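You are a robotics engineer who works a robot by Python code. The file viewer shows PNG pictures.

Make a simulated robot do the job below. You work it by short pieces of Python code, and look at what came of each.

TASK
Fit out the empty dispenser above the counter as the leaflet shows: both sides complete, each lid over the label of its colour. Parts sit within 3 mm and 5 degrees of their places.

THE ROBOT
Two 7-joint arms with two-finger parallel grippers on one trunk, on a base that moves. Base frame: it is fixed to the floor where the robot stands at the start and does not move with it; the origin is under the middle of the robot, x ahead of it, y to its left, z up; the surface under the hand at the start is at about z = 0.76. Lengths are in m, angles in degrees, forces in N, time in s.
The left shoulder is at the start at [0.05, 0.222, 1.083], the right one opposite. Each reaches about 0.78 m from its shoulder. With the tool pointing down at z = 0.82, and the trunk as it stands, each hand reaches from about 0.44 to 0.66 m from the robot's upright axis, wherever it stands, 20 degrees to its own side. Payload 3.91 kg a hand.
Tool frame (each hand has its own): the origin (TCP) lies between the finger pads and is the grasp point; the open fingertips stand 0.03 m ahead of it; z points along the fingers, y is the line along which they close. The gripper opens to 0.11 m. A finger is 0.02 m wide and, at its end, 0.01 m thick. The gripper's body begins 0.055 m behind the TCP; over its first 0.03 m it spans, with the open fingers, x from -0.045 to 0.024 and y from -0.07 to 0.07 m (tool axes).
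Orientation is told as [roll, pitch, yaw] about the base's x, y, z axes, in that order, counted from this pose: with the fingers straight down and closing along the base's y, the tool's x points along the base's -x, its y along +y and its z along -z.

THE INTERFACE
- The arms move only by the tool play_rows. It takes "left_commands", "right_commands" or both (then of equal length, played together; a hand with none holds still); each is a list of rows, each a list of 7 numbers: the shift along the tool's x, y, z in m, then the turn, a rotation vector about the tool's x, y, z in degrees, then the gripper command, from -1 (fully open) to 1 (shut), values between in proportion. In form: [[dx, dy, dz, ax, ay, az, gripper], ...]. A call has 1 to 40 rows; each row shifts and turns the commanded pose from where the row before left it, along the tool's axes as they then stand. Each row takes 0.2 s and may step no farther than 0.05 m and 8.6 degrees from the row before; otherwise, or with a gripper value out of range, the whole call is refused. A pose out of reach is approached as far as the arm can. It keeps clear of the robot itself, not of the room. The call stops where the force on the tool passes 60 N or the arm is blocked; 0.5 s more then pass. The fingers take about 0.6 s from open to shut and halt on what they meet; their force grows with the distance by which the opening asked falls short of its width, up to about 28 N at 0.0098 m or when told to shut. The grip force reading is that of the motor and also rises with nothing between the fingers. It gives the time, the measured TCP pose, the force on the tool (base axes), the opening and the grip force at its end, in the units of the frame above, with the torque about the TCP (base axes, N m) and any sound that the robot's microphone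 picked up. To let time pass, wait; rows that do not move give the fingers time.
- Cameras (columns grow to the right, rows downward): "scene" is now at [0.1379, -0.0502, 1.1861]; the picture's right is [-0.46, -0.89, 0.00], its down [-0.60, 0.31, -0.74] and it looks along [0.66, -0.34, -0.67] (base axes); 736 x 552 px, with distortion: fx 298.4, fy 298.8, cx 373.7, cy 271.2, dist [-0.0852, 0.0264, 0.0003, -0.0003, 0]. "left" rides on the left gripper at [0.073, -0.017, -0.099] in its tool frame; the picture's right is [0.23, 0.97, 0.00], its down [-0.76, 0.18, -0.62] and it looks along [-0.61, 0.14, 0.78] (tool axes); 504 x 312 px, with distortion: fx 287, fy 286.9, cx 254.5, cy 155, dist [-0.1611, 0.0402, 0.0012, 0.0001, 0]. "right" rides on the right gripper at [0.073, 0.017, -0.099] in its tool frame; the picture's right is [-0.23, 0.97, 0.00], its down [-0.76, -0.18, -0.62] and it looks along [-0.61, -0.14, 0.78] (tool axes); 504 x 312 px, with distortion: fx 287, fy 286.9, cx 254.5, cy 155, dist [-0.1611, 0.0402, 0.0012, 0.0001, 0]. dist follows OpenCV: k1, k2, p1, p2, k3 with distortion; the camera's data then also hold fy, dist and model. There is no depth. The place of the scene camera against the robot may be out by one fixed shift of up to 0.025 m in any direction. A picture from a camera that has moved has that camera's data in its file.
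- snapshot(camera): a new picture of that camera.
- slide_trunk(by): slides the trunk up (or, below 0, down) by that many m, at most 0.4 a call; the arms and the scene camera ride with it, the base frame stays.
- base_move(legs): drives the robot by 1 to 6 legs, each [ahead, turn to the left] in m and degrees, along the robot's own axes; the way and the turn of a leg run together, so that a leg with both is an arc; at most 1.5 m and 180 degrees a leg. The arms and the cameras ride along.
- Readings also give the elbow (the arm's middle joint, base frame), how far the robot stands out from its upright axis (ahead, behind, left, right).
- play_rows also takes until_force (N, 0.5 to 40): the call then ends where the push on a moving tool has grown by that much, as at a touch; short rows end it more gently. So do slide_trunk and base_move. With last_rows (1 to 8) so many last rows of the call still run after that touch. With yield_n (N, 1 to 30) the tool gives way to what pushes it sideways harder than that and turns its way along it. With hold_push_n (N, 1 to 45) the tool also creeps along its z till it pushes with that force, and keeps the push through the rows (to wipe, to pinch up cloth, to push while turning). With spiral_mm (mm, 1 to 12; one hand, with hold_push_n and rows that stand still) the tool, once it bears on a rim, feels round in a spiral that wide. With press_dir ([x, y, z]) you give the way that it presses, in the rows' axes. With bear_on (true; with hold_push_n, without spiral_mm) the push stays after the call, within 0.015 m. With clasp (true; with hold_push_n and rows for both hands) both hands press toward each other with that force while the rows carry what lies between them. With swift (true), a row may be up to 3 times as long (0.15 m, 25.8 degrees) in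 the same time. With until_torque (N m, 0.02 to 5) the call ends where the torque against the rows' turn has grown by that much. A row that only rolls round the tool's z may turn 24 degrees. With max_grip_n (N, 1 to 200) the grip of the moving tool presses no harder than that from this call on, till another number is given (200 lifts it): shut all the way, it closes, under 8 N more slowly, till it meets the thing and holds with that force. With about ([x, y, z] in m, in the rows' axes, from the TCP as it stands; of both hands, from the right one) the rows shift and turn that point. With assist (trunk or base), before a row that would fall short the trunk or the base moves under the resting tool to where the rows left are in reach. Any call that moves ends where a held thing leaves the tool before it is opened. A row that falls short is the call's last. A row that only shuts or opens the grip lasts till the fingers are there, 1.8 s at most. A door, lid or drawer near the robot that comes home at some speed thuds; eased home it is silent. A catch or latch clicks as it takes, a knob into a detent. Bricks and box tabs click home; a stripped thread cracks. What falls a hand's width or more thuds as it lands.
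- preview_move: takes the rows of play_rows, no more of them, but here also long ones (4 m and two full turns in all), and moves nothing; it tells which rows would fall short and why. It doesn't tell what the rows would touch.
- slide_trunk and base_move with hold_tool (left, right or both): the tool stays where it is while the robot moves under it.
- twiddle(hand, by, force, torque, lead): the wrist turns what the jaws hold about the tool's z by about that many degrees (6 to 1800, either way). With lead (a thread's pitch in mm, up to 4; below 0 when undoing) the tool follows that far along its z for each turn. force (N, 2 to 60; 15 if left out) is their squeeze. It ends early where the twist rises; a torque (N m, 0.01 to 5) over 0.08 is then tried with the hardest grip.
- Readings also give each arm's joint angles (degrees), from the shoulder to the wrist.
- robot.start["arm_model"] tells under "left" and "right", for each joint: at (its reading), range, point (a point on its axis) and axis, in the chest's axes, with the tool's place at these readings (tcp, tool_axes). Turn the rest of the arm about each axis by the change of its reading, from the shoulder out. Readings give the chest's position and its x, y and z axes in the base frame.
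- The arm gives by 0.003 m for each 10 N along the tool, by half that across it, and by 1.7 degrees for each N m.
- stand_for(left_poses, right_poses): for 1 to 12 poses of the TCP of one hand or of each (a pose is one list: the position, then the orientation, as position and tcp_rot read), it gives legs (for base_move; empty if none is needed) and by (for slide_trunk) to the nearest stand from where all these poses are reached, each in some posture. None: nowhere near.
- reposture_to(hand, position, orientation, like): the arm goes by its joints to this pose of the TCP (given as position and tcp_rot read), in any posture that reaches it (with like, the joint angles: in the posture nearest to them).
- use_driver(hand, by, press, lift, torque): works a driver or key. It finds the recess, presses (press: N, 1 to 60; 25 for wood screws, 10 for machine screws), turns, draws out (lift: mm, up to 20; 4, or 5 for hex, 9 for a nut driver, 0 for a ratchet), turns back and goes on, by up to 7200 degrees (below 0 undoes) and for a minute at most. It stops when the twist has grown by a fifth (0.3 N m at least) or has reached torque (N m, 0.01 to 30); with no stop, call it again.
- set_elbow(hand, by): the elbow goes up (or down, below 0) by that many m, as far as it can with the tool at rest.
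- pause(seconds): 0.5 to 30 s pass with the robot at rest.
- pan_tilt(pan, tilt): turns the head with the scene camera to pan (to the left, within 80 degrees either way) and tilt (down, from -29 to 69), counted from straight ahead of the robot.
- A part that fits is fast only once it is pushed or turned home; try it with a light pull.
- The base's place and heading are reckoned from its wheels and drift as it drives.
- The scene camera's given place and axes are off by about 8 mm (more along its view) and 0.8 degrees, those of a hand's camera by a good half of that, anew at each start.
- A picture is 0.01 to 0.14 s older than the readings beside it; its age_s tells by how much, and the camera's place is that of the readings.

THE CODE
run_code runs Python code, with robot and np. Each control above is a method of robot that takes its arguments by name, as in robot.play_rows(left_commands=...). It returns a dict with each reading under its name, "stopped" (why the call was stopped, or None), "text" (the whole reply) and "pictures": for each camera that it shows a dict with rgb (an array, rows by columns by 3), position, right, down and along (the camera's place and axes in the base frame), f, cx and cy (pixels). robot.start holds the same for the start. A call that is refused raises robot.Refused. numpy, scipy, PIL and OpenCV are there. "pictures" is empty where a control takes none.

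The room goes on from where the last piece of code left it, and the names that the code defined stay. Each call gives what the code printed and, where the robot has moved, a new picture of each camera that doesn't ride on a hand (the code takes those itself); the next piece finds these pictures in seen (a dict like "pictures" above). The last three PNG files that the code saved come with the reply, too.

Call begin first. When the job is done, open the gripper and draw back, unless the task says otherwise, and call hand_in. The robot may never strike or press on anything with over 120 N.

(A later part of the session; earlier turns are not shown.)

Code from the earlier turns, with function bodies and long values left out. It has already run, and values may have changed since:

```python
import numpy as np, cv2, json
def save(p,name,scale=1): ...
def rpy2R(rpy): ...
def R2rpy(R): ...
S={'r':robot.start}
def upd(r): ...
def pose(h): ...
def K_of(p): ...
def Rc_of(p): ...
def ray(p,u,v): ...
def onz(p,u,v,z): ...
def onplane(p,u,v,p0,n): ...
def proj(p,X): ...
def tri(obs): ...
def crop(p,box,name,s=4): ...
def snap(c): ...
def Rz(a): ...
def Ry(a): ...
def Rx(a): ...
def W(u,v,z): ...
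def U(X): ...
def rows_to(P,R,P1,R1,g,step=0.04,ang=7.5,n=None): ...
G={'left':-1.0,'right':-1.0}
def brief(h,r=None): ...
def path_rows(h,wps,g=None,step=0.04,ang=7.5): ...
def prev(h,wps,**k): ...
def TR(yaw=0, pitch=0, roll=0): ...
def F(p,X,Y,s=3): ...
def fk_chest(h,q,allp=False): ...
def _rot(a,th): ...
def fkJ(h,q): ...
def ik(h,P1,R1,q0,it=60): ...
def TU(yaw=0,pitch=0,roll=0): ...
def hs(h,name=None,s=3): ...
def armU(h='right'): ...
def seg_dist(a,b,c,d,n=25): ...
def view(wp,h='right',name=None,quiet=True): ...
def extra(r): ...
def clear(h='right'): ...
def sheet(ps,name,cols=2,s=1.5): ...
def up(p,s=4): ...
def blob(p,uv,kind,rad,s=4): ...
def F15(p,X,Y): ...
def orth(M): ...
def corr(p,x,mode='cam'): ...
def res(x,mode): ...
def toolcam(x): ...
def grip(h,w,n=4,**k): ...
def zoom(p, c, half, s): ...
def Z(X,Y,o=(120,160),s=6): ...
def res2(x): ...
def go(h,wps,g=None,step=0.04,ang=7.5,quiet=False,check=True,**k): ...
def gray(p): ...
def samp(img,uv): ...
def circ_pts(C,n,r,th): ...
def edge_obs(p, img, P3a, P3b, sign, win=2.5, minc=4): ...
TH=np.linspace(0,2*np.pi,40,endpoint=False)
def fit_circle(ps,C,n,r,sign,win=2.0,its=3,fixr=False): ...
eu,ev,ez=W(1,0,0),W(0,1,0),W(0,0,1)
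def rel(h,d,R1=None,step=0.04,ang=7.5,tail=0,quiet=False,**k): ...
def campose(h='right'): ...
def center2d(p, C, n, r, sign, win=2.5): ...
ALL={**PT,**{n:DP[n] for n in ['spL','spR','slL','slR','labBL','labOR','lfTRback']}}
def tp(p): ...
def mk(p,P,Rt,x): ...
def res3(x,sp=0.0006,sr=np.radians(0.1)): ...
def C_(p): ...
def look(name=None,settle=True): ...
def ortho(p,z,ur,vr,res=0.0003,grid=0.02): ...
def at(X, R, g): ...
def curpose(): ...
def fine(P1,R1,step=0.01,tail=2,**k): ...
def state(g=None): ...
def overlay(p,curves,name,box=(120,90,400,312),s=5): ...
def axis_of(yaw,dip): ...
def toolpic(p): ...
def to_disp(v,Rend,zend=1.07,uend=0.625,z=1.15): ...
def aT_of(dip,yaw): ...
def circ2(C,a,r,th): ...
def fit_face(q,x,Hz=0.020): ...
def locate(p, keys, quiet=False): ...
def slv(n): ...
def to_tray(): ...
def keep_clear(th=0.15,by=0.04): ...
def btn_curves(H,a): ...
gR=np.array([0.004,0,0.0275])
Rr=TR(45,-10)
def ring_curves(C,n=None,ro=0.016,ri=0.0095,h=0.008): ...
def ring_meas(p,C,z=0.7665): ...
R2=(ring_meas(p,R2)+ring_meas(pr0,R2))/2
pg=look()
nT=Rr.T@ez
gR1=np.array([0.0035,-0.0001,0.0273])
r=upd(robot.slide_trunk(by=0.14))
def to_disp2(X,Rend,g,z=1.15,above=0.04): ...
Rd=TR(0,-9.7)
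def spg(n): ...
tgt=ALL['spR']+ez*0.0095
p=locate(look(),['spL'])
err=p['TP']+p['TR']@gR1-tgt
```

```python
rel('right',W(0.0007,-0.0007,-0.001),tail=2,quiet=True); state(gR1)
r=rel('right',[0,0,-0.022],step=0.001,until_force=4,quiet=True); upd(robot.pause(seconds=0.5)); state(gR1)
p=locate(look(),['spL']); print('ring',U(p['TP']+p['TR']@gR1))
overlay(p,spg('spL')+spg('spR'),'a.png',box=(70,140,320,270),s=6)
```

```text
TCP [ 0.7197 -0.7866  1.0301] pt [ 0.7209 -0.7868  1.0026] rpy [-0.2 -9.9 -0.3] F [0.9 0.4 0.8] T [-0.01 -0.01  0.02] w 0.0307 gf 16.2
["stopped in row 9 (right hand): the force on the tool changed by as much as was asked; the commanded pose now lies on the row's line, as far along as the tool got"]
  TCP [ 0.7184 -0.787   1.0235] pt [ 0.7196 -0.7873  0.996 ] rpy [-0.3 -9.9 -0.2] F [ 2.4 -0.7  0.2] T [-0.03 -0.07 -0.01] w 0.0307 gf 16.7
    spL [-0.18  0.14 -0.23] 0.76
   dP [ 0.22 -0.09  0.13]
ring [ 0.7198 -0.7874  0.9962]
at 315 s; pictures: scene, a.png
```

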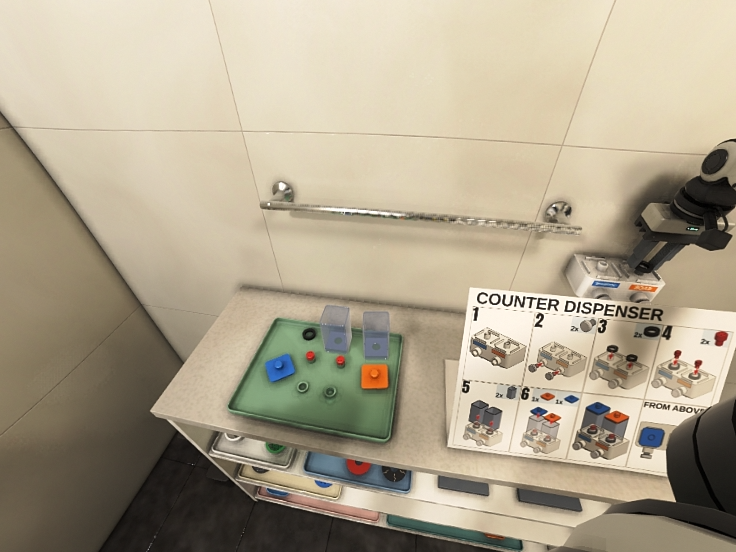

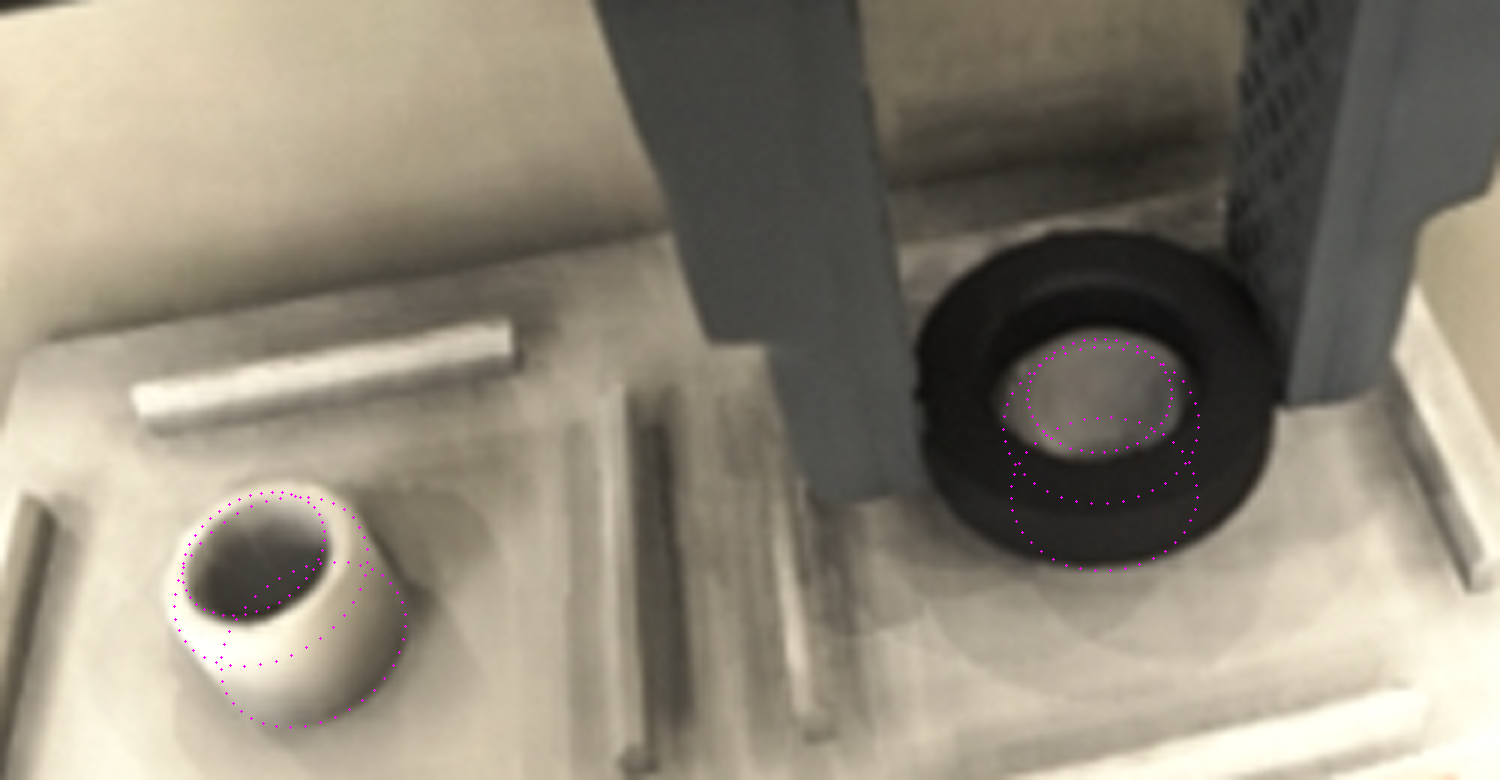

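```python
def feel_down(g,n,dz=0.0012,Fmax=8,k=0.00022,zmin=None):
    for i in range(n):
        Fw=np.array(S['r']['right_wrist_force'],float); lat=Fw.copy(); lat[2]=0
        if np.linalg.norm(lat)<0.9: lat*=0
        d=np.clip(lat*k,-0.0008,0.0008); d[2]=-dz if Fw[2]<Fmax else 0
        r=rel('right',d,tail=3,quiet=True); state(g)
        if r['stopped'] or (r['right_wrist_force'][2]>Fmax and np.linalg.norm(r['right_wrist_force'][:2])<2.5): break
        if zmin and (curpose()[0]+curpose()[1]@g)[2]<zmin: break
feel_down(gR1,12)
p=locate(look(),['spL']); print('ring',U(p['TP']+p['TR']@gR1))
overlay(p,spg('spL')+spg('spR'),'a.png',box=(70,140,320,270),s=6)
```

```text
TCP [ 0.7183 -0.7871  1.0235] pt [ 0.7195 -0.7874  0.996 ] rpy [-0.3 -9.9 -0.3] F [0.6 0.6 1.5] T [-0.03 -0.04 -0.02] w 0.0307 gf 15.9
  TCP [ 0.7199 -0.7871  1.0213] pt [ 0.7211 -0.7873  0.9938] rpy [-0.3 -9.8 -0.3] F [-0.3 -0.4 -0.4] T [-0.01 -0.01  0.01] w 0.0307 gf 16.5
  TCP [ 0.7195 -0.7878  1.021 ] pt [ 0.7208 -0.788   0.9935] rpy [-0.3 -9.8 -0.3] F [ 0.1 -0.1  0.4] T [ 0.   -0.01  0.01] w 0.0307 gf 16.6
  TCP [ 0.7194 -0.7873  1.0196] pt [ 0.7206 -0.7876  0.9921] rpy [ -0.3 -10.   -0.3] F [ 2.5 -0.5  1.2] T [ 0.01 -0.07  0.01] w 0.0307 gf 16.5
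  TCP [ 0.7192 -0.7882  1.0181] pt [ 0.7205 -0.7884  0.9906] rpy [-0.2 -9.9 -0.3] F [ 1.3 -0.  -0.2] T [ 0.01  0.01 -0.04] w 0.0307 gf 16.6
  TCP [ 0.7196 -0.7873  1.0166] pt [ 0.7208 -0.7876  0.9891] rpy [-0.3 -9.8 -0.4] F [-0.  -0.7  0.3] T [ 0.02 -0.01  0.01] w 0.0307 gf 16.2
  TCP [ 0.7196 -0.7873  1.0167] pt [ 0.7208 -0.7875  0.9892] rpy [-0.3 -9.8 -0.4] F [-0.3 -1.2  0.3] T [0.01 0.02 0.01] w 0.0307 gf 17.1
  TCP [ 0.7199 -0.7878  1.0154] pt [ 0.7211 -0.788   0.9879] rpy [-0.3 -9.8 -0.3] F [ 0.6 -0.5  0.1] T [ 0.01 -0.01  0.  ] w 0.0307 gf 17.0
  TCP [ 0.7196 -0.7875  1.0134] pt [ 0.7208 -0.7877  0.9859] rpy [-0.2 -9.8 -0.3] F [ 0.4 -0.  -0.3] T [-0.    0.01  0.  ] w 0.0307 gf 16.5
  TCP [ 0.7198 -0.7882  1.0127] pt [ 0.721  -0.7885  0.9852] rpy [-0.3 -9.8 -0.3] F [-0.6 -0.5  0.3] T [-0.01 -0.02  0.01] w 0.0307 gf 16.5
  TCP [ 0.7195 -0.7884  1.0114] pt [ 0.7207 -0.7887  0.9839] rpy [-0.3 -9.8 -0.3] F [0.1 0.5 0. ] T [ 0.01 -0.02  0.01] w 0.0307 gf 17.3
  TCP [ 0.7195 -0.7884  1.0113] pt [ 0.7207 -0.7886  0.9838] rpy [-0.2 -9.9 -0.3] F [ 1.  -0.6  2.1] T [ 0.01 -0.02  0.01] w 0.0307 gf 16.3
    spL [0.58 0.52 0.53] 0.67
   dP [-0.43 -0.41 -0.58]
ring [ 0.7203 -0.789   0.9833]
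at 326 s; pictures: scene, a.png
```

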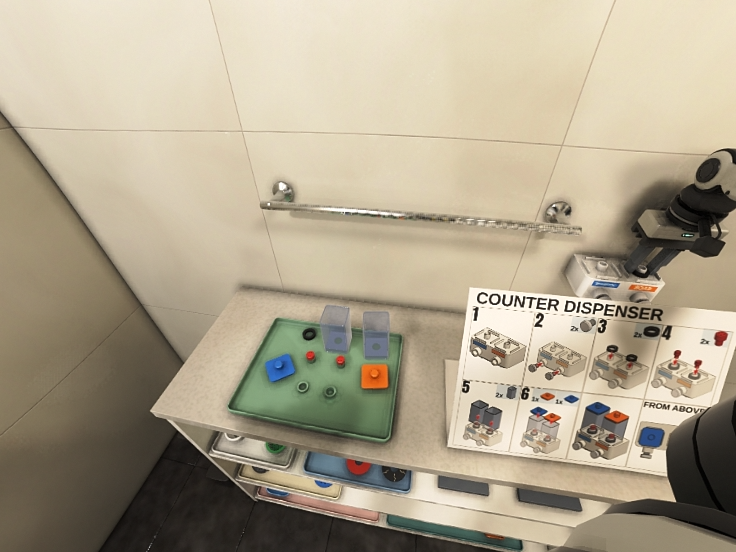

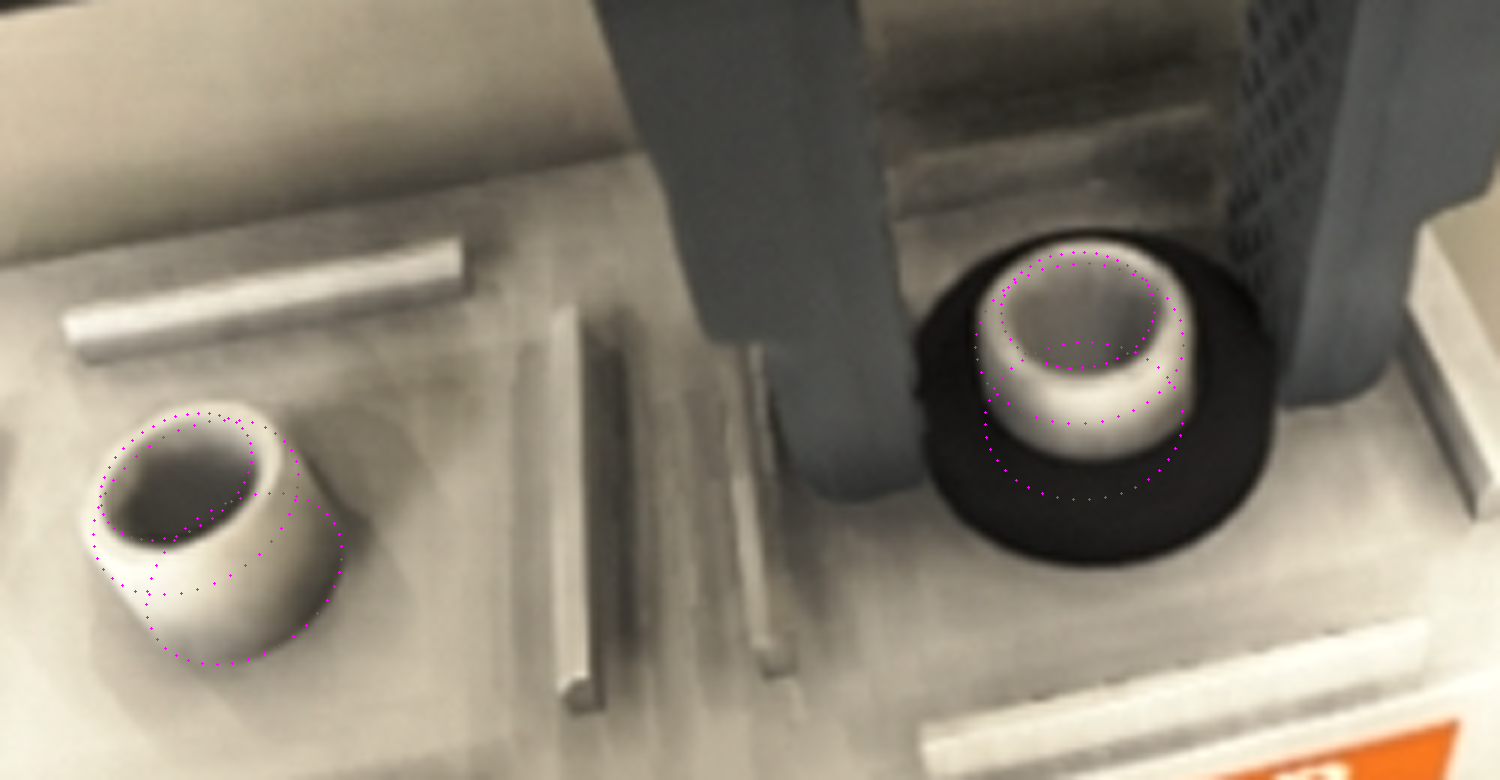

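```python
feel_down(gR1,4,dz=0.001,Fmax=9)
Fz=S['r']['right_wrist_force'][2]
rel('right',[0,0,Fz*0.0003],tail=3,quiet=True); state(gR1)
rel('right',[0,0,0.001],tail=3,quiet=True); state(gR1)
```

```text
TCP [ 0.7194 -0.7884  1.0113] pt [ 0.7207 -0.7886  0.9838] rpy [-0.2 -9.9 -0.3] F [ 1.4 -1.3  4.6] T [ 0.03  0.07 -0.03] w 0.0307 gf 16.2
  TCP [ 0.7194 -0.7885  1.0113] pt [ 0.7207 -0.7887  0.9839] rpy [ -0.2 -10.   -0.3] F [ 1.5 -1.5  7.3] T [ 0.03  0.03 -0.02] w 0.0307 gf 16.6
  TCP [ 0.7191 -0.788   1.0113] pt [ 0.7203 -0.7882  0.9838] rpy [-0.1 -9.8 -0.4] F [ 1.5 -0.3  8.8] T [0.07 0.01 0.01] w 0.0307 gf 16.8
  TCP [ 0.7192 -0.7881  1.0112] pt [ 0.7204 -0.7882  0.9837] rpy [-0.1 -9.7 -0.4] F [-2.2 -0.5  9.9] T [0.11 0.15 0.02] w 0.0307 gf 16.2
  TCP [ 0.7196 -0.7881  1.0114] pt [ 0.7206 -0.7882  0.9839] rpy [-0.  -9.6 -0.4] F [-1.   0.2  4.4] T [0.03 0.06 0.05] w 0.0307 gf 16.3
  TCP [ 0.72   -0.7881  1.0115] pt [ 0.7211 -0.7882  0.984 ] rpy [-0.1 -9.6 -0.3] F [-1.2  0.2  2.3] T [0.02 0.1  0.02] w 0.0307 gf 16.5
at 331 s; pictures: scene
```

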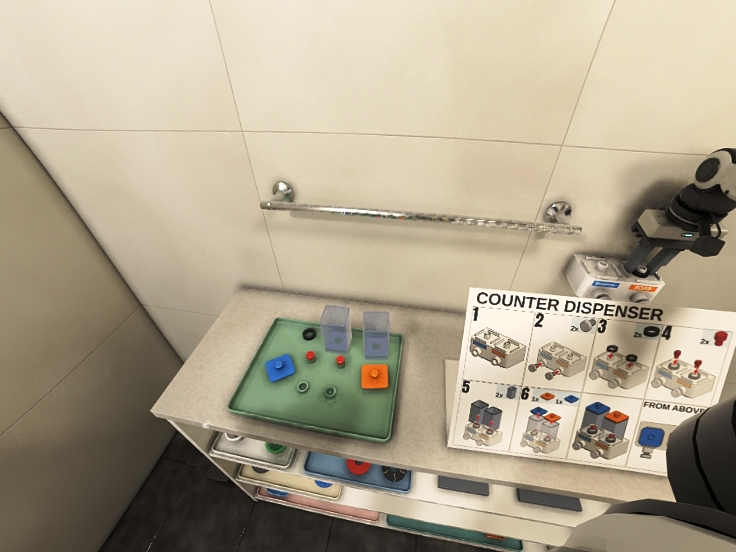

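```python
for i in range(3):
    r=rel('right',[0,0,0.001],tail=3,quiet=True); state(gR1)
    if r['right_wrist_force'][2]<-2.5: break
```

```text
TCP [ 0.7201 -0.7886  1.0113] pt [ 0.7212 -0.7888  0.9838] rpy [-0.  -9.5 -0.3] F [-2.3  1.5 -0.4] T [ 0.03  0.04 -0.02] w 0.0307 gf 16.7
  TCP [ 0.7214 -0.7887  1.0123] pt [ 0.7225 -0.7888  0.9848] rpy [-0.1 -9.6 -0.3] F [-0.5 -0.6  0.3] T [0.02 0.   0.  ] w 0.0307 gf 16.6
  TCP [ 0.7201 -0.7886  1.0127] pt [ 0.7212 -0.7887  0.9852] rpy [ 0.  -9.6 -0.3] F [-1.4  2.9 -1.1] T [ 0.05 -0.01  0.  ] w 0.0307 gf 15.9
at 334 s; pictures: scene
```

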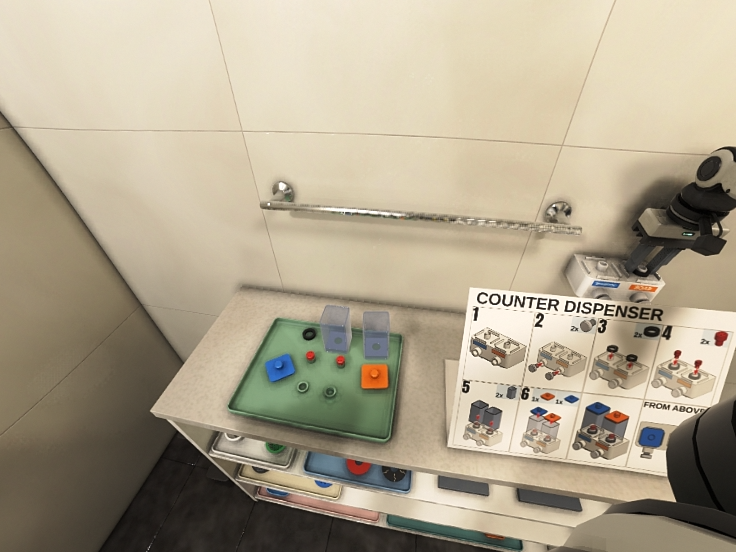

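```python
rel('right',W(-0.0003,0.0004,-0.0015),tail=3,quiet=True); state(gR1)
grip('right',0.0355,n=4); state(gR1)
rel('right',[0,0,0.02],step=0.004,quiet=True)
gE=np.array([0.009,0,0.030]); Rq=TR(0,-15)
Cr=W(0.7205,-0.788,0.988)
fine(at(Cr+ez*0.014,Rq,gE),Rq,step=0.004); 
p=look(); overlay(p,ring_curves(Cr-ez*0.004)[:3],'a.png',box=(170,140,340,280),s=7)
grip('right',0.021,n=4)
fine(at(Cr+ez*0.004,Rq,gE),Rq,step=0.002,tail=0,until_force=3); state(gE)
r=rel('right',[0,0,-0.012],step=0.001,until_force=14,quiet=True); state(gE)
p=look(); overlay(p,[],'b.png',box=(170,140,340,280),s=7)
```

```text
TCP [ 0.7207 -0.7891  1.0111] pt [ 0.7218 -0.7892  0.9836] rpy [-0.1 -9.6 -0.3] F [ 0.4 -0.   0. ] T [-0.02 -0.   -0.02] w 0.0307 gf 16.8
  TCP [ 0.7208 -0.789   1.011 ] pt [ 0.7219 -0.7891  0.9835] rpy [-0.1 -9.6 -0.3] F [-0.3  0.4 -0.4] T [ 0.01 -0.01  0.  ] w 0.0356 gf 0.0
  TCP [ 0.7209 -0.788   1.024 ] pt [ 0.7201 -0.7878  0.9927] rpy [  0.5 -15.1  -0.2] F [ 0.3  0.6 -0.2] T [-0.03  0.04 -0.05] w 0.0205 gf 0.0
["stopped in row 13 (right hand): the force on the tool changed by as much as was asked; the commanded pose now lies on the row's line, as far along as the tool got"]
  TCP [ 0.7216 -0.7882  1.0197] pt [ 0.7207 -0.7879  0.9884] rpy [  0.5 -15.1  -0.2] F [-1.4  1.3  4.8] T [-0.02  0.05 -0.02] w 0.0204 gf 0.1
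at 346 s; pictures: scene, a.png, b.png
```

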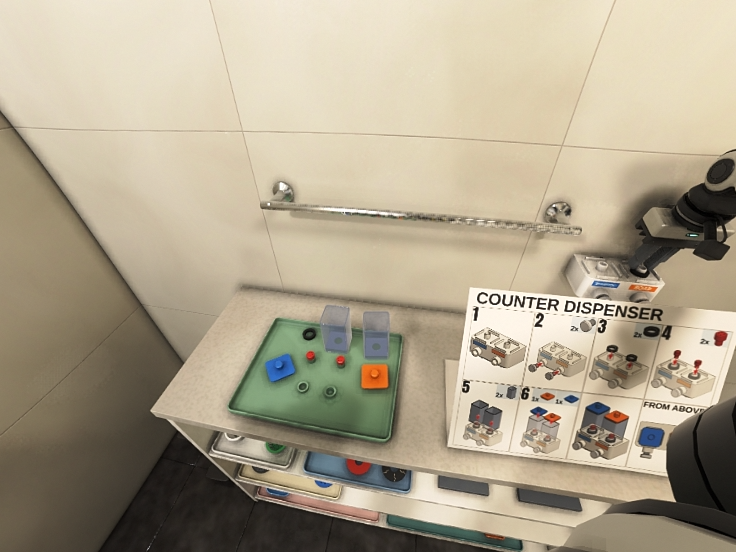

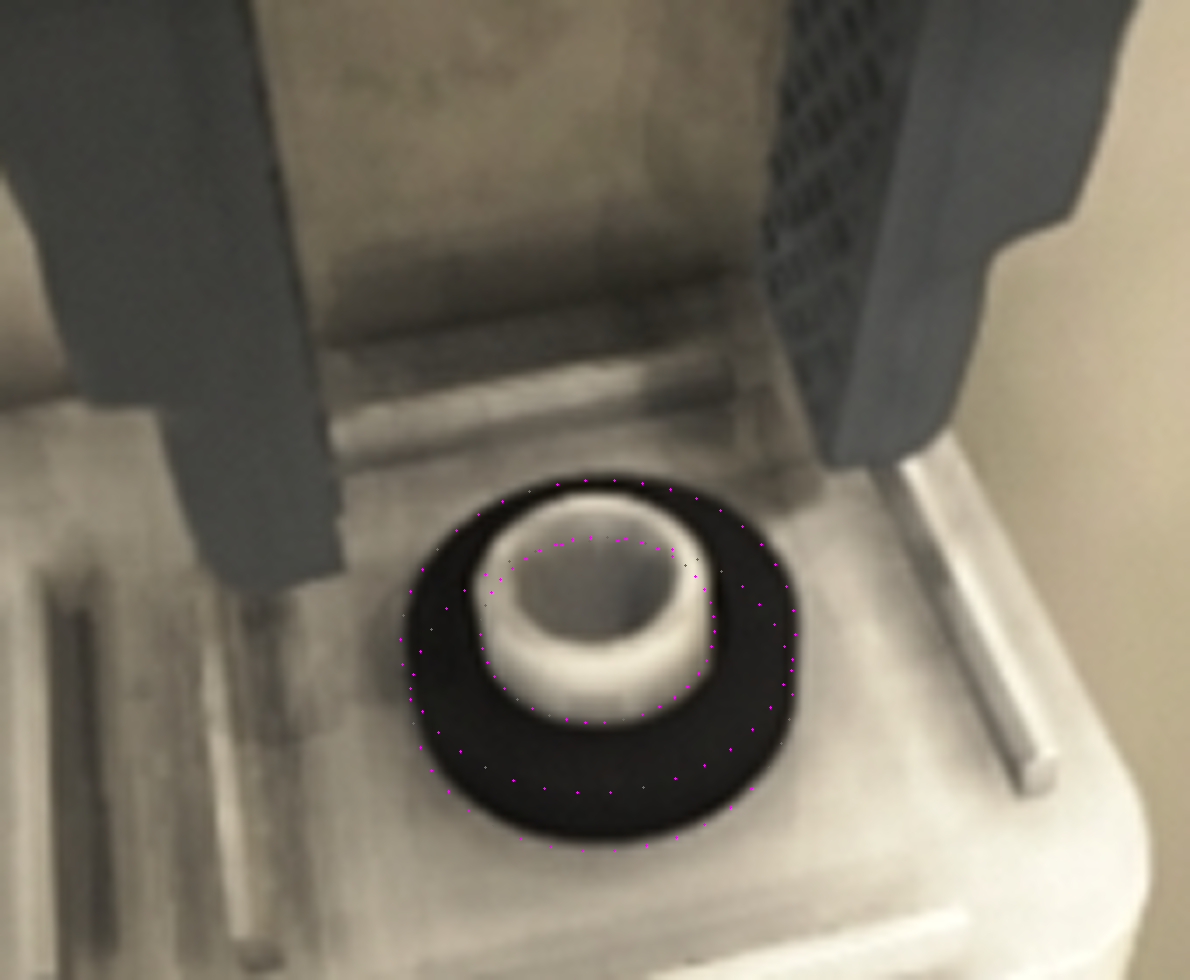

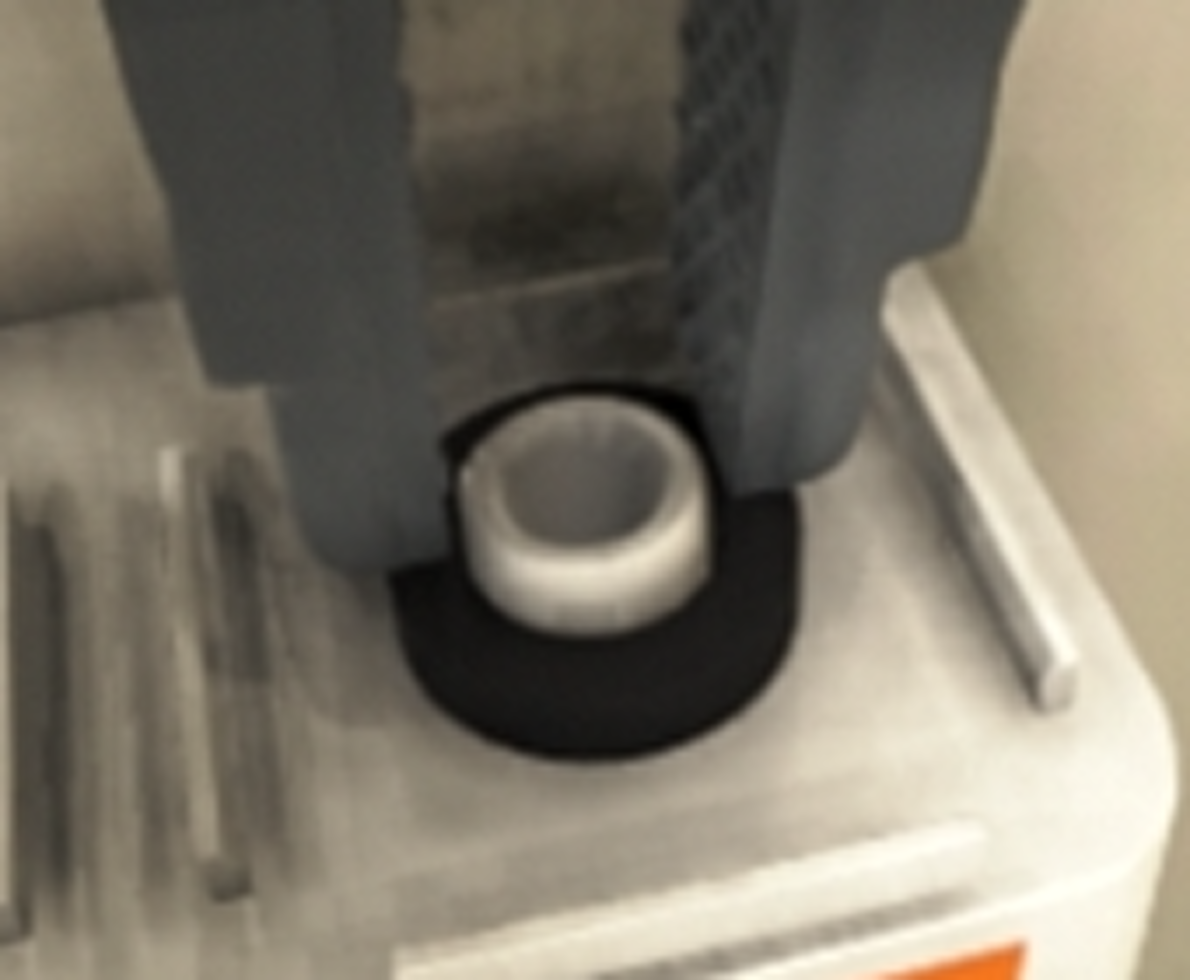

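```python
rel('right',W(-0.003,0,0.03),step=0.008,quiet=True)
go('right',[(W(0.66,-0.76,1.09),TR(0,-12))],quiet=True); to_tray()
grip('right',0.078)
Rr=TR(0,-10); R2c=R2+ev*0.0183
go('right',[(W(0.55,-0.14,1.04),Rr),(W(0.60,-0.075,1.0),Rr)]); clear()
r=upd(robot.slide_trunk(by=-0.085)); extra(r); clear(); print(U(r['chest position']))
go('right',[(at(R2c+ez*0.05,Rr,gR),Rr)],step=0.015); clear(); state(gR)
p=look('a.png')
print(U(ring_meas(p,R2)),U(R2))
```

```text
right t 351.3 U [ 0.557  -0.2801  1.1206] rpy [0.1, -10.1, -12.5] F [-0.7, 0.2, 0.3] T [-0.02, -0.03, 0.03] w 0.0204 gf 0.1 stop None
  q [83.3, 59.6, -69.2, 111.1, 81.8, -105.8, 92.7] elbow [ 0.53  -0.559  1.23 ] {'top': 0.21, 'side': 0.238, 'rail': 0.226}
  q [108.2, 60.9, -99.3, 111.0, 90.4, -93.4, 93.4] elbow [ 0.524 -0.569  1.288] {'top': 0.269, 'side': 0.278, 'rail': 0.274}
right t 356.0 U [ 0.6006 -0.0742  0.9983] rpy [-0.3, -9.7, -12.4] F [0.5, 0.1, -0.4] T [-0.02, 0.02, 0.01] w 0.0779 gf 0.1 stop None
  q [90.0, 18.3, -102.7, 54.3, 87.6, -78.4, 81.6] elbow [ 0.497 -0.349  1.234] {'top': 0.236, 'side': 0.236, 'rail': 0.168}
  q [89.7, 18.4, -102.5, 54.5, 87.2, -78.2, 81.8] elbow [ 0.498 -0.35   1.152] {'top': 0.168, 'side': 0.168, 'rail': 0.127}
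[ 0.0474 -0.3736  1.1578]
right t 359.2 U [ 0.6267 -0.0794  0.8425] rpy [-0.1, -10.0, -12.4] F [-0.5, 0.1, 0.1] T [-0.01, 0.05, -0.01] w 0.0779 gf 0.2 stop None
  q [80.8, 14.2, -101.7, 40.1, 85.0, -71.4, 73.4] elbow [ 0.483 -0.334  1.107] {'top': 0.155, 'side': 0.155, 'rail': 0.103}
  TCP [ 0.6275 -0.0802  0.8422] pt [ 0.6283 -0.0803  0.8144] rpy [-0.2 -9.9 -0. ] F [-0.5 -0.   0.1] T [-0.02  0.05 -0.01] w 0.0779 gf 0.2
[ 0.6293 -0.0972  0.7665] [ 0.6293 -0.0983  0.7665]
at 360 s; pictures: scene, a.png
```

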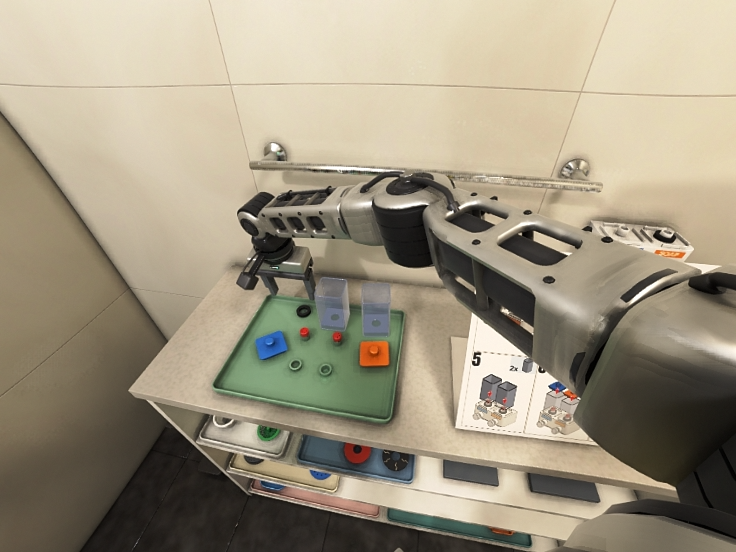

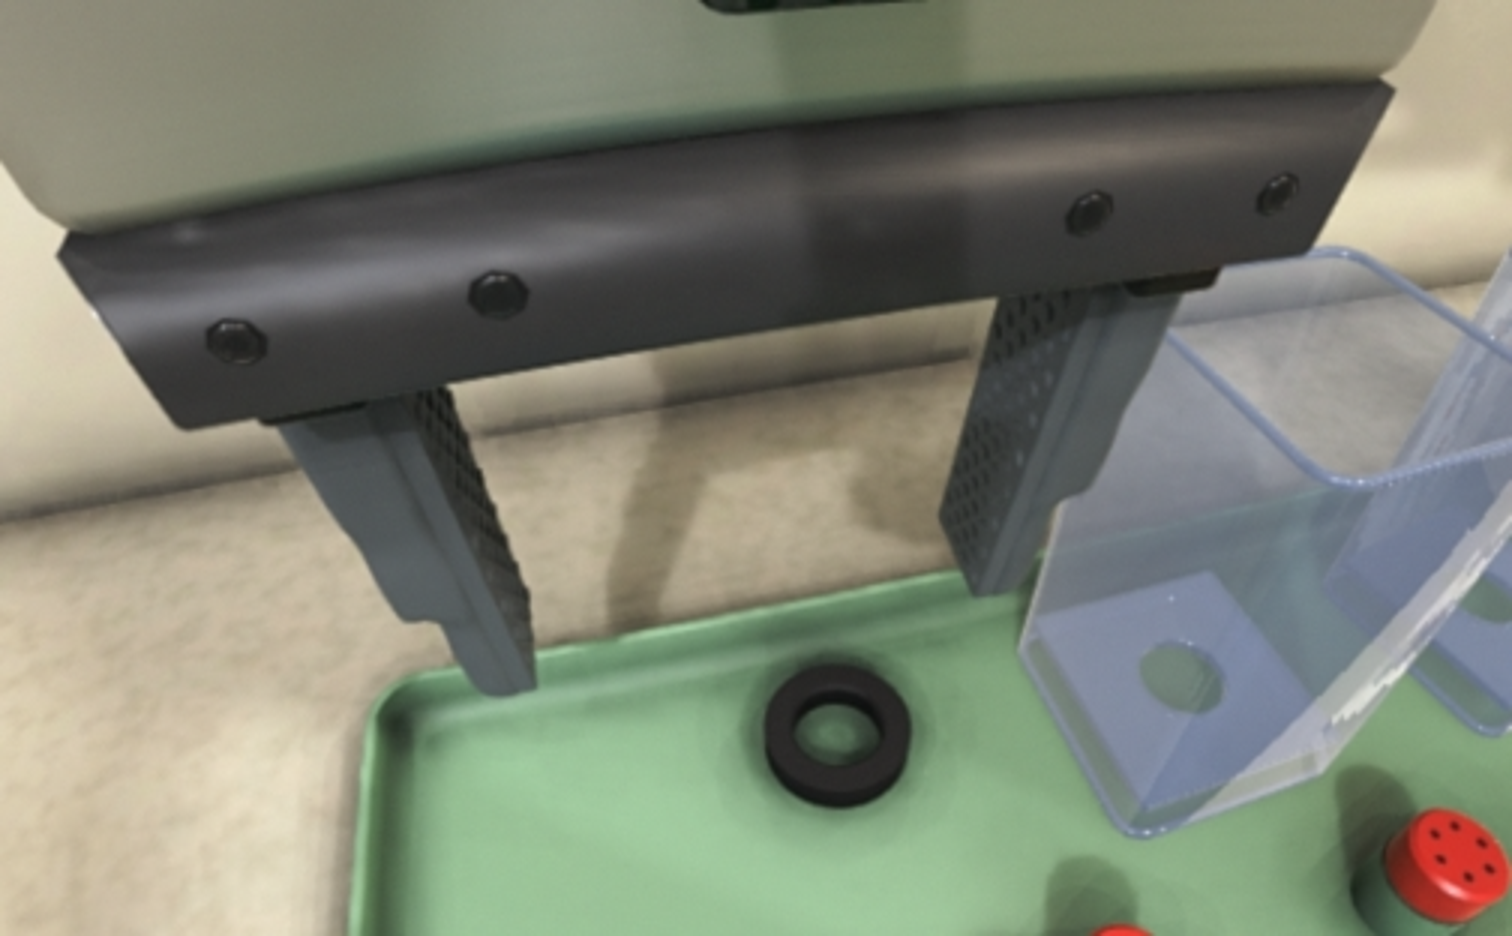

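```python
pT1=p
fine(at(R2c+ez*0.012,Rr,gR),Rr,step=0.005,tail=0,until_force=3); state(gR)
r=fine(at(R2c-ez*0.002,Rr,gR),Rr,step=0.001,tail=0,until_force=2.5); state(gR); clear()
rel('right',[0,0,0.0008],tail=1,quiet=True)
rows=[[0,0,0,0,0,0,float(1-2*w/0.11)] for w in np.arange(0.074,0.0355,-0.0035)]+[[0,0,0,0,0,0,float(1-2*0.0355/0.11)]]*2
G['right']=rows[-1][-1]; r=upd(robot.play_rows(right_commands=rows)); extra(r); state(gR)
p=look(); overlay(toolpic(p),ring_curves(gR1,nT),'a.png',box=(180,140,330,250),s=8)
```

```text
TCP [ 0.6301 -0.0814  0.8075] pt [ 0.6308 -0.0812  0.7797] rpy [ 0.3 -9.8 -0.1] F [ 1.1 -0.7 -0.3] T [ 0.01  0.   -0.01] w 0.0779 gf 0.1
["stopped in row 16 (right hand): the force on the tool changed by as much as was asked; the commanded pose now lies on the row's line, as far along as the tool got"]
  TCP [ 0.6271 -0.0793  0.7949] pt [ 0.6278 -0.0791  0.7671] rpy [ 0.3 -9.8 -0.1] F [-0.8 -0.6  0.5] T [-0.03  0.04 -0.03] w 0.0779 gf 0.1
  q [74.9, 9.6, -100.4, 30.0, 84.0, -66.7, 69.0] elbow [ 0.464 -0.32   1.077] {'top': 0.164, 'side': 0.163, 'rail': 0.129}
  TCP [ 0.6272 -0.079   0.7952] pt [ 0.6282 -0.0791  0.7674] rpy [ -0.1 -10.2  -0. ] F [-0.   0.2  0.5] T [-0.02 -0.02  0.  ] w 0.0353 gf 0.0
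at 369 s; pictures: scene, a.png
```

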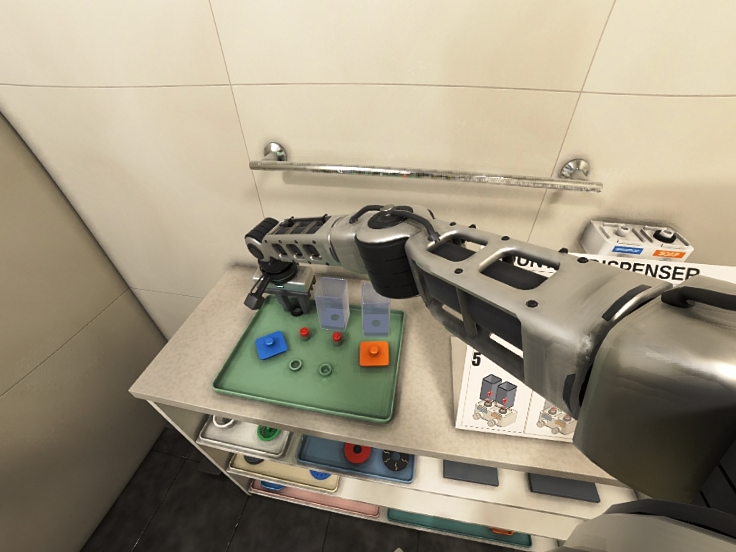

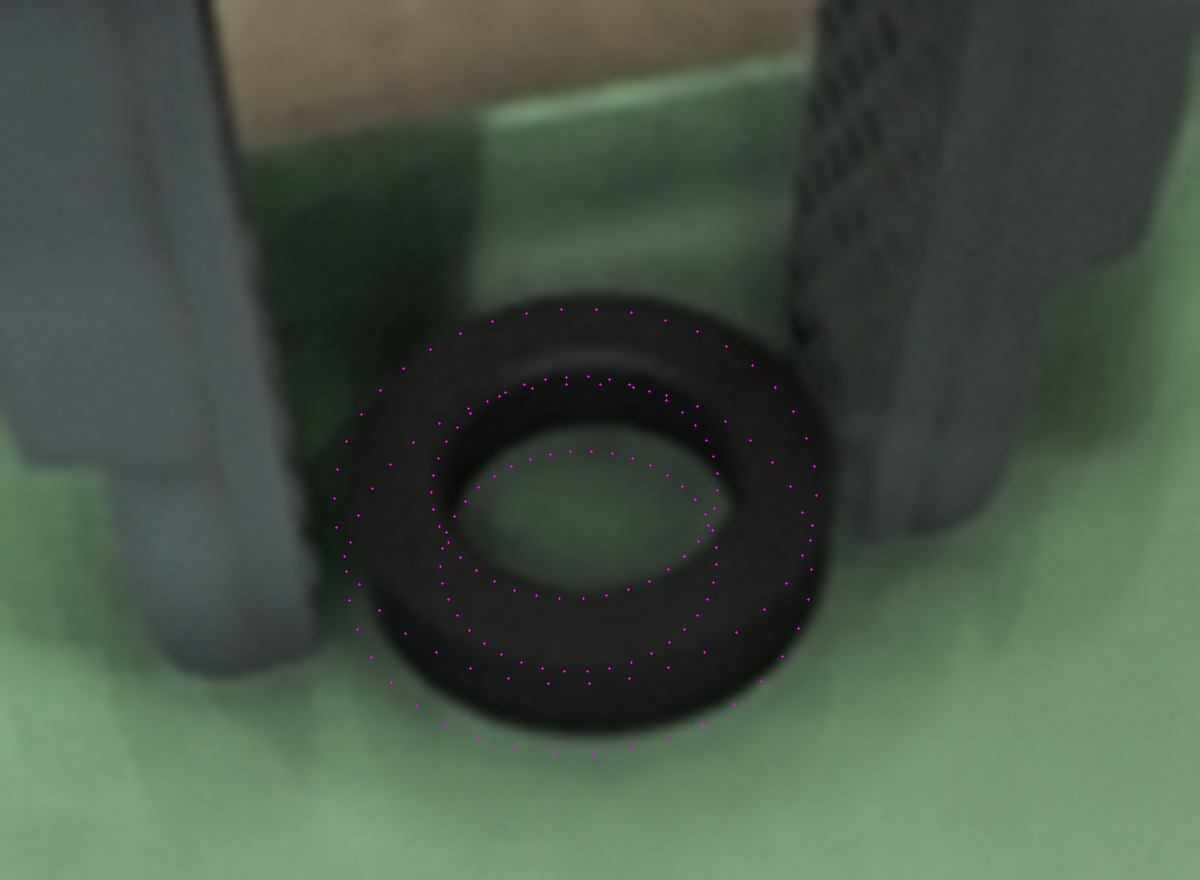

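```python
grip('right',0.0,n=1,max_grip_n=18); upd(robot.pause(seconds=0.5)); state(gR)
assert 0.029<S['r']['right_grip_width']<0.033
rel('right',[0,0,0.012],step=0.003,quiet=True); rel('right',W(-0.03,0.004,0.05),step=0.012,quiet=True); state(gR)
p=look(); overlay(toolpic(p),ring_curves(gR1,nT),'b.png',box=(180,140,330,250),s=8)
rel('right',W(-0.02,0,0.04),step=0.015,quiet=True); clear()
r=upd(robot.slide_trunk(by=0.085)); extra(r); clear(); print(U(r['chest position']))
Rd=TR(0,-10.1)
to_disp2(ALL['spL'],Rd,gR1,above=0.035)
state(gR1)
p=look('a.png')
```

```text
TCP [ 0.6274 -0.0792  0.7953] pt [ 0.6284 -0.0792  0.7676] rpy [ -0.1 -10.2  -0. ] F [-0.6  0.9  1.3] T [0.01 0.02 0.02] w 0.03 gf 16.7
  TCP [ 0.5968 -0.0759  0.8583] pt [ 0.5977 -0.0759  0.8306] rpy [ -0.1 -10.2  -0. ] F [-0.6  0.2  0.3] T [ 0.01 -0.02  0.04] w 0.03 gf 16.3
  q [87.7, 19.5, -101.2, 60.6, 83.6, -77.9, 87.4] elbow [ 0.5   -0.355  1.142] {'top': 0.157, 'side': 0.157, 'rail': 0.147}
  q [87.8, 19.5, -101.0, 60.6, 83.6, -78.2, 87.3] elbow [ 0.501 -0.355  1.223] {'top': 0.224, 'side': 0.224, 'rail': 0.176}
[ 0.0482 -0.3729  1.238 ]
  q [111.8, 78.9, -94.2, 114.2, 90.9, -101.8, 78.4] elbow [ 0.493 -0.653  1.265] {'top': 0.255, 'side': 0.295, 'rail': 0.278}
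  q [91.7, 104.8, -90.1, 71.3, 87.1, -81.8, 10.8] elbow [ 0.401 -0.747  1.236] {'top': 0.215, 'side': 0.368, 'rail': 0.196}
  TCP [ 0.7207 -0.7133  1.0561] pt [ 0.722  -0.7135  1.0286] rpy [-0.2 -9.8  0.2] F [ 0.1 -0.3 -0.2] T [-0.01  0.04 -0.03] w 0.03 gf 16.6
at 383 s; pictures: scene, b.png, a.png
```

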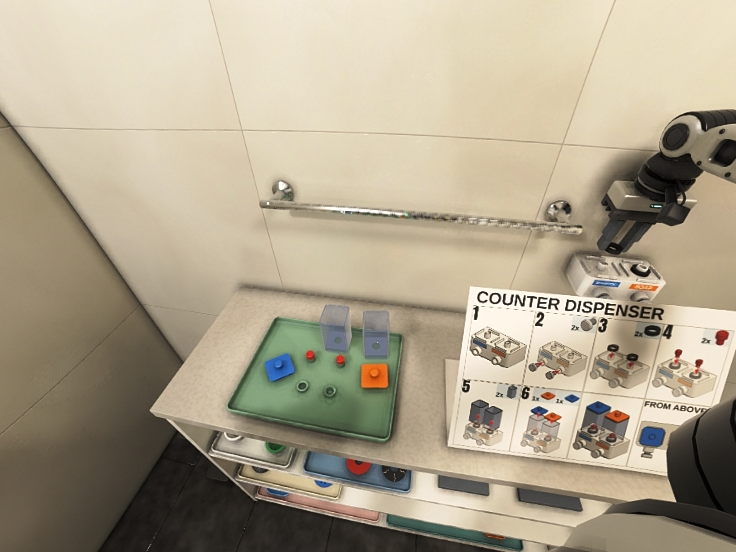

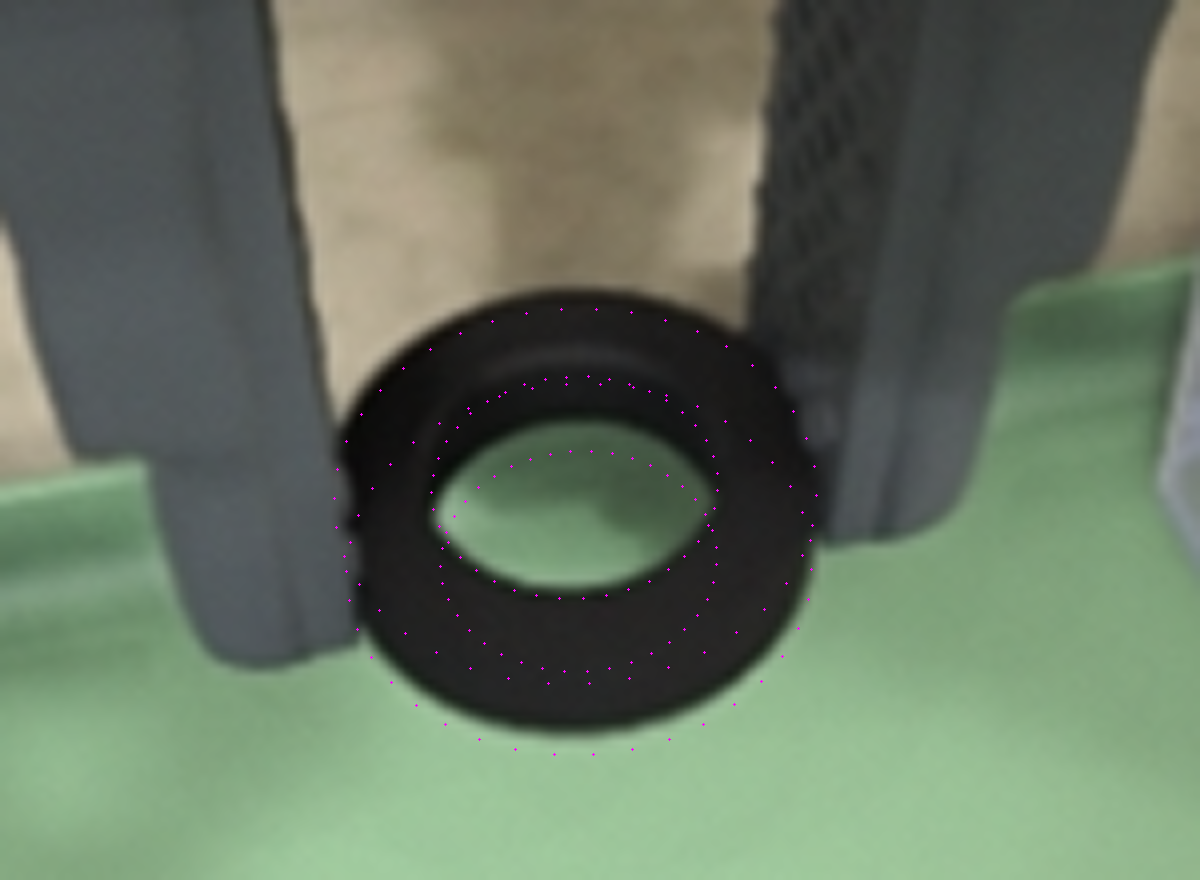

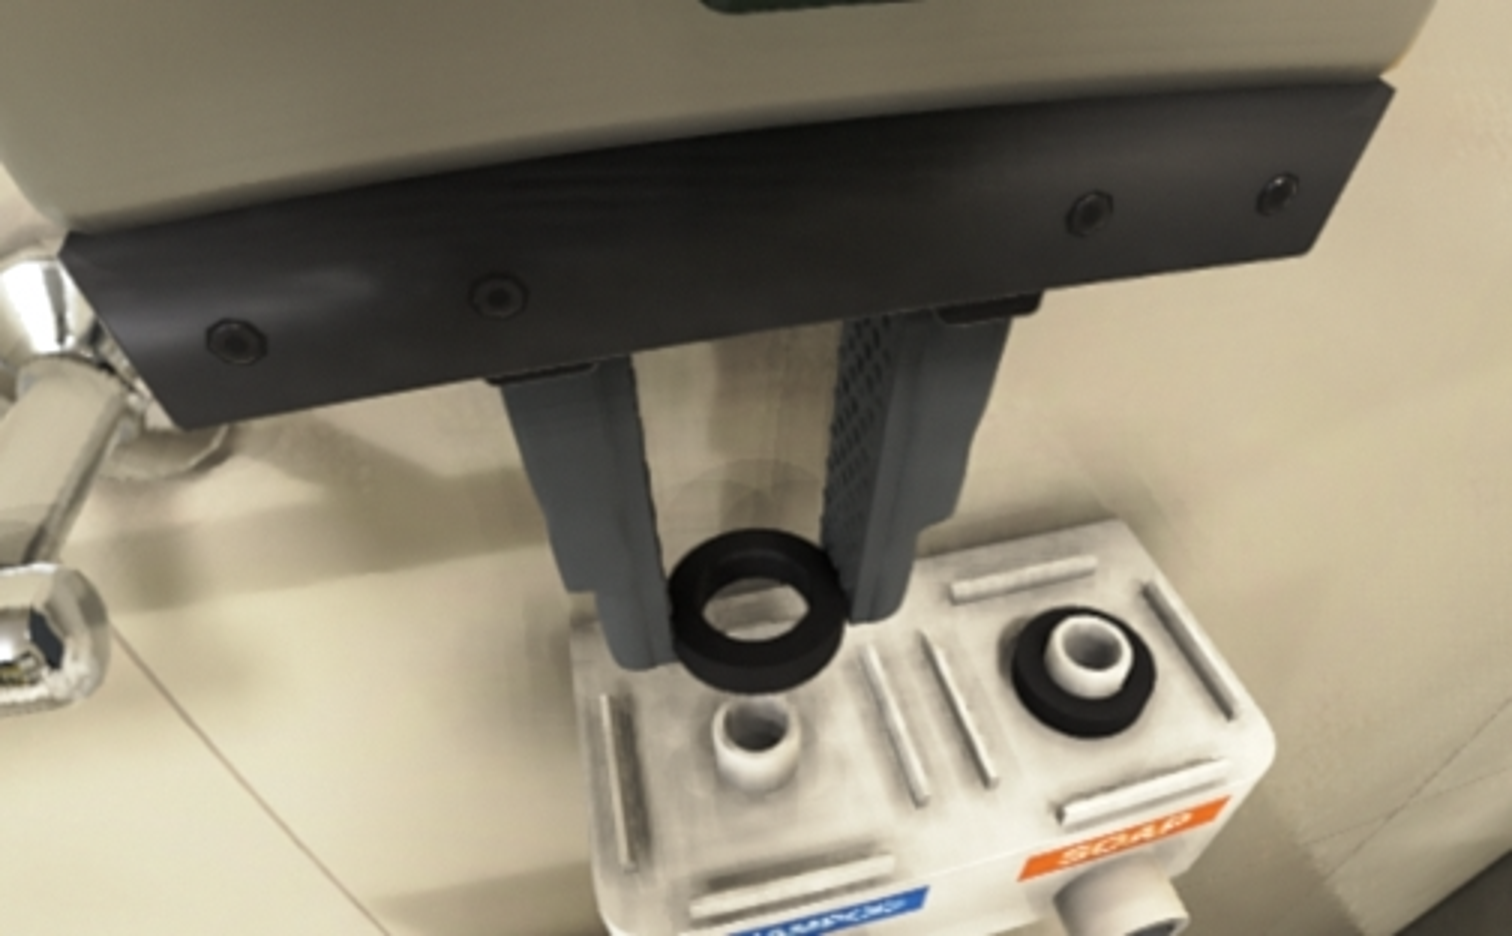

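```python
gR2=np.array([0.0021,0,0.0271])
tgt=ALL['spL']+ez*0.0095+eu*0.0007
fine(at(tgt,Rd,gR2),Rd,step=0.005,tail=0,until_force=3)
p=locate(look(),['spR']); err=p['TP']+p['TR']@gR2-tgt; print('err',U(err)*1000); state(gR2)
e2=curpose()[0]+curpose()[1]@gR2-tgt
d=-(0.7*err+0.3*e2); d[2]=-0.001
rel('right',np.clip(d,-0.002,0.002),tail=2,quiet=True); state(gR2)
r=rel('right',[0,0,-0.022],step=0.001,until_force=4,quiet=True); upd(robot.pause(seconds=0.5)); state(gR2)
feel_down(gR2,14,Fmax=6)
p=look(); overlay(p,spg('spL')+spg('spR'),'a.png',box=(190,130,440,260),s=6)
```

```text
spR [ 0.43 -1.37  0.76] 0.14
   dP [-0.21  1.05 -0.93]
err [-0.5632  0.2328 -0.9694]
  TCP [ 0.7178 -0.712   1.0304] pt [ 0.7205 -0.7121  1.0034] rpy [ -0.1 -10.2  -0.4] F [ 0.7 -0.5 -0.1] T [-0.04 -0.01  0.01] w 0.03 gf 16.7
  TCP [ 0.7187 -0.7111  1.0282] pt [ 0.7214 -0.7112  1.0011] rpy [ -0.1 -10.2  -0.3] F [-1.  -0.2 -0.1] T [-0.01 -0.    0.01] w 0.03 gf 16.2
["stopped in row 19 (right hand): the force on the tool changed by as much as was asked; the commanded pose now lies on the row's line, as far along as the tool got"]
  TCP [ 0.7183 -0.7115  1.0137] pt [ 0.721  -0.7116  0.9867] rpy [ -0.1 -10.2  -0.3] F [ 0.3  0.9 -0.3] T [-0.02  0.02 -0.03] w 0.03 gf 16.0
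  TCP [ 0.7182 -0.7108  1.0132] pt [ 0.721  -0.711   0.9861] rpy [ -0.2 -10.3  -0.4] F [ 1.2 -2.1  1.2] T [-0.03 -0.05  0.01] w 0.03 gf 17.0
  TCP [ 0.7181 -0.7113  1.0108] pt [ 0.7209 -0.7114  0.9838] rpy [ -0.2 -10.4  -0.3] F [ 2.1 -1.6  3.2] T [-0.02 -0.04  0.06] w 0.03 gf 16.7
  TCP [ 0.7177 -0.7112  1.0114] pt [ 0.7205 -0.7112  0.9844] rpy [ -0.1 -10.3  -0.4] F [ 1.1 -0.5  3.1] T [ 0.03 -0.05  0.  ] w 0.03 gf 16.8
  TCP [ 0.7177 -0.7112  1.0114] pt [ 0.7205 -0.7112  0.9844] rpy [ -0.  -10.3  -0.4] F [ 0.1 -0.3  4.7] T [ 0.04 -0.   -0.03] w 0.03 gf 16.1
  TCP [ 0.7177 -0.7112  1.0114] pt [ 0.7205 -0.7112  0.9844] rpy [ -0.  -10.3  -0.4] F [-0.  -1.7  6.6] T [ 0.01 -0.02  0.01] w 0.03 gf 16.2
at 396 s; pictures: scene, a.png
```

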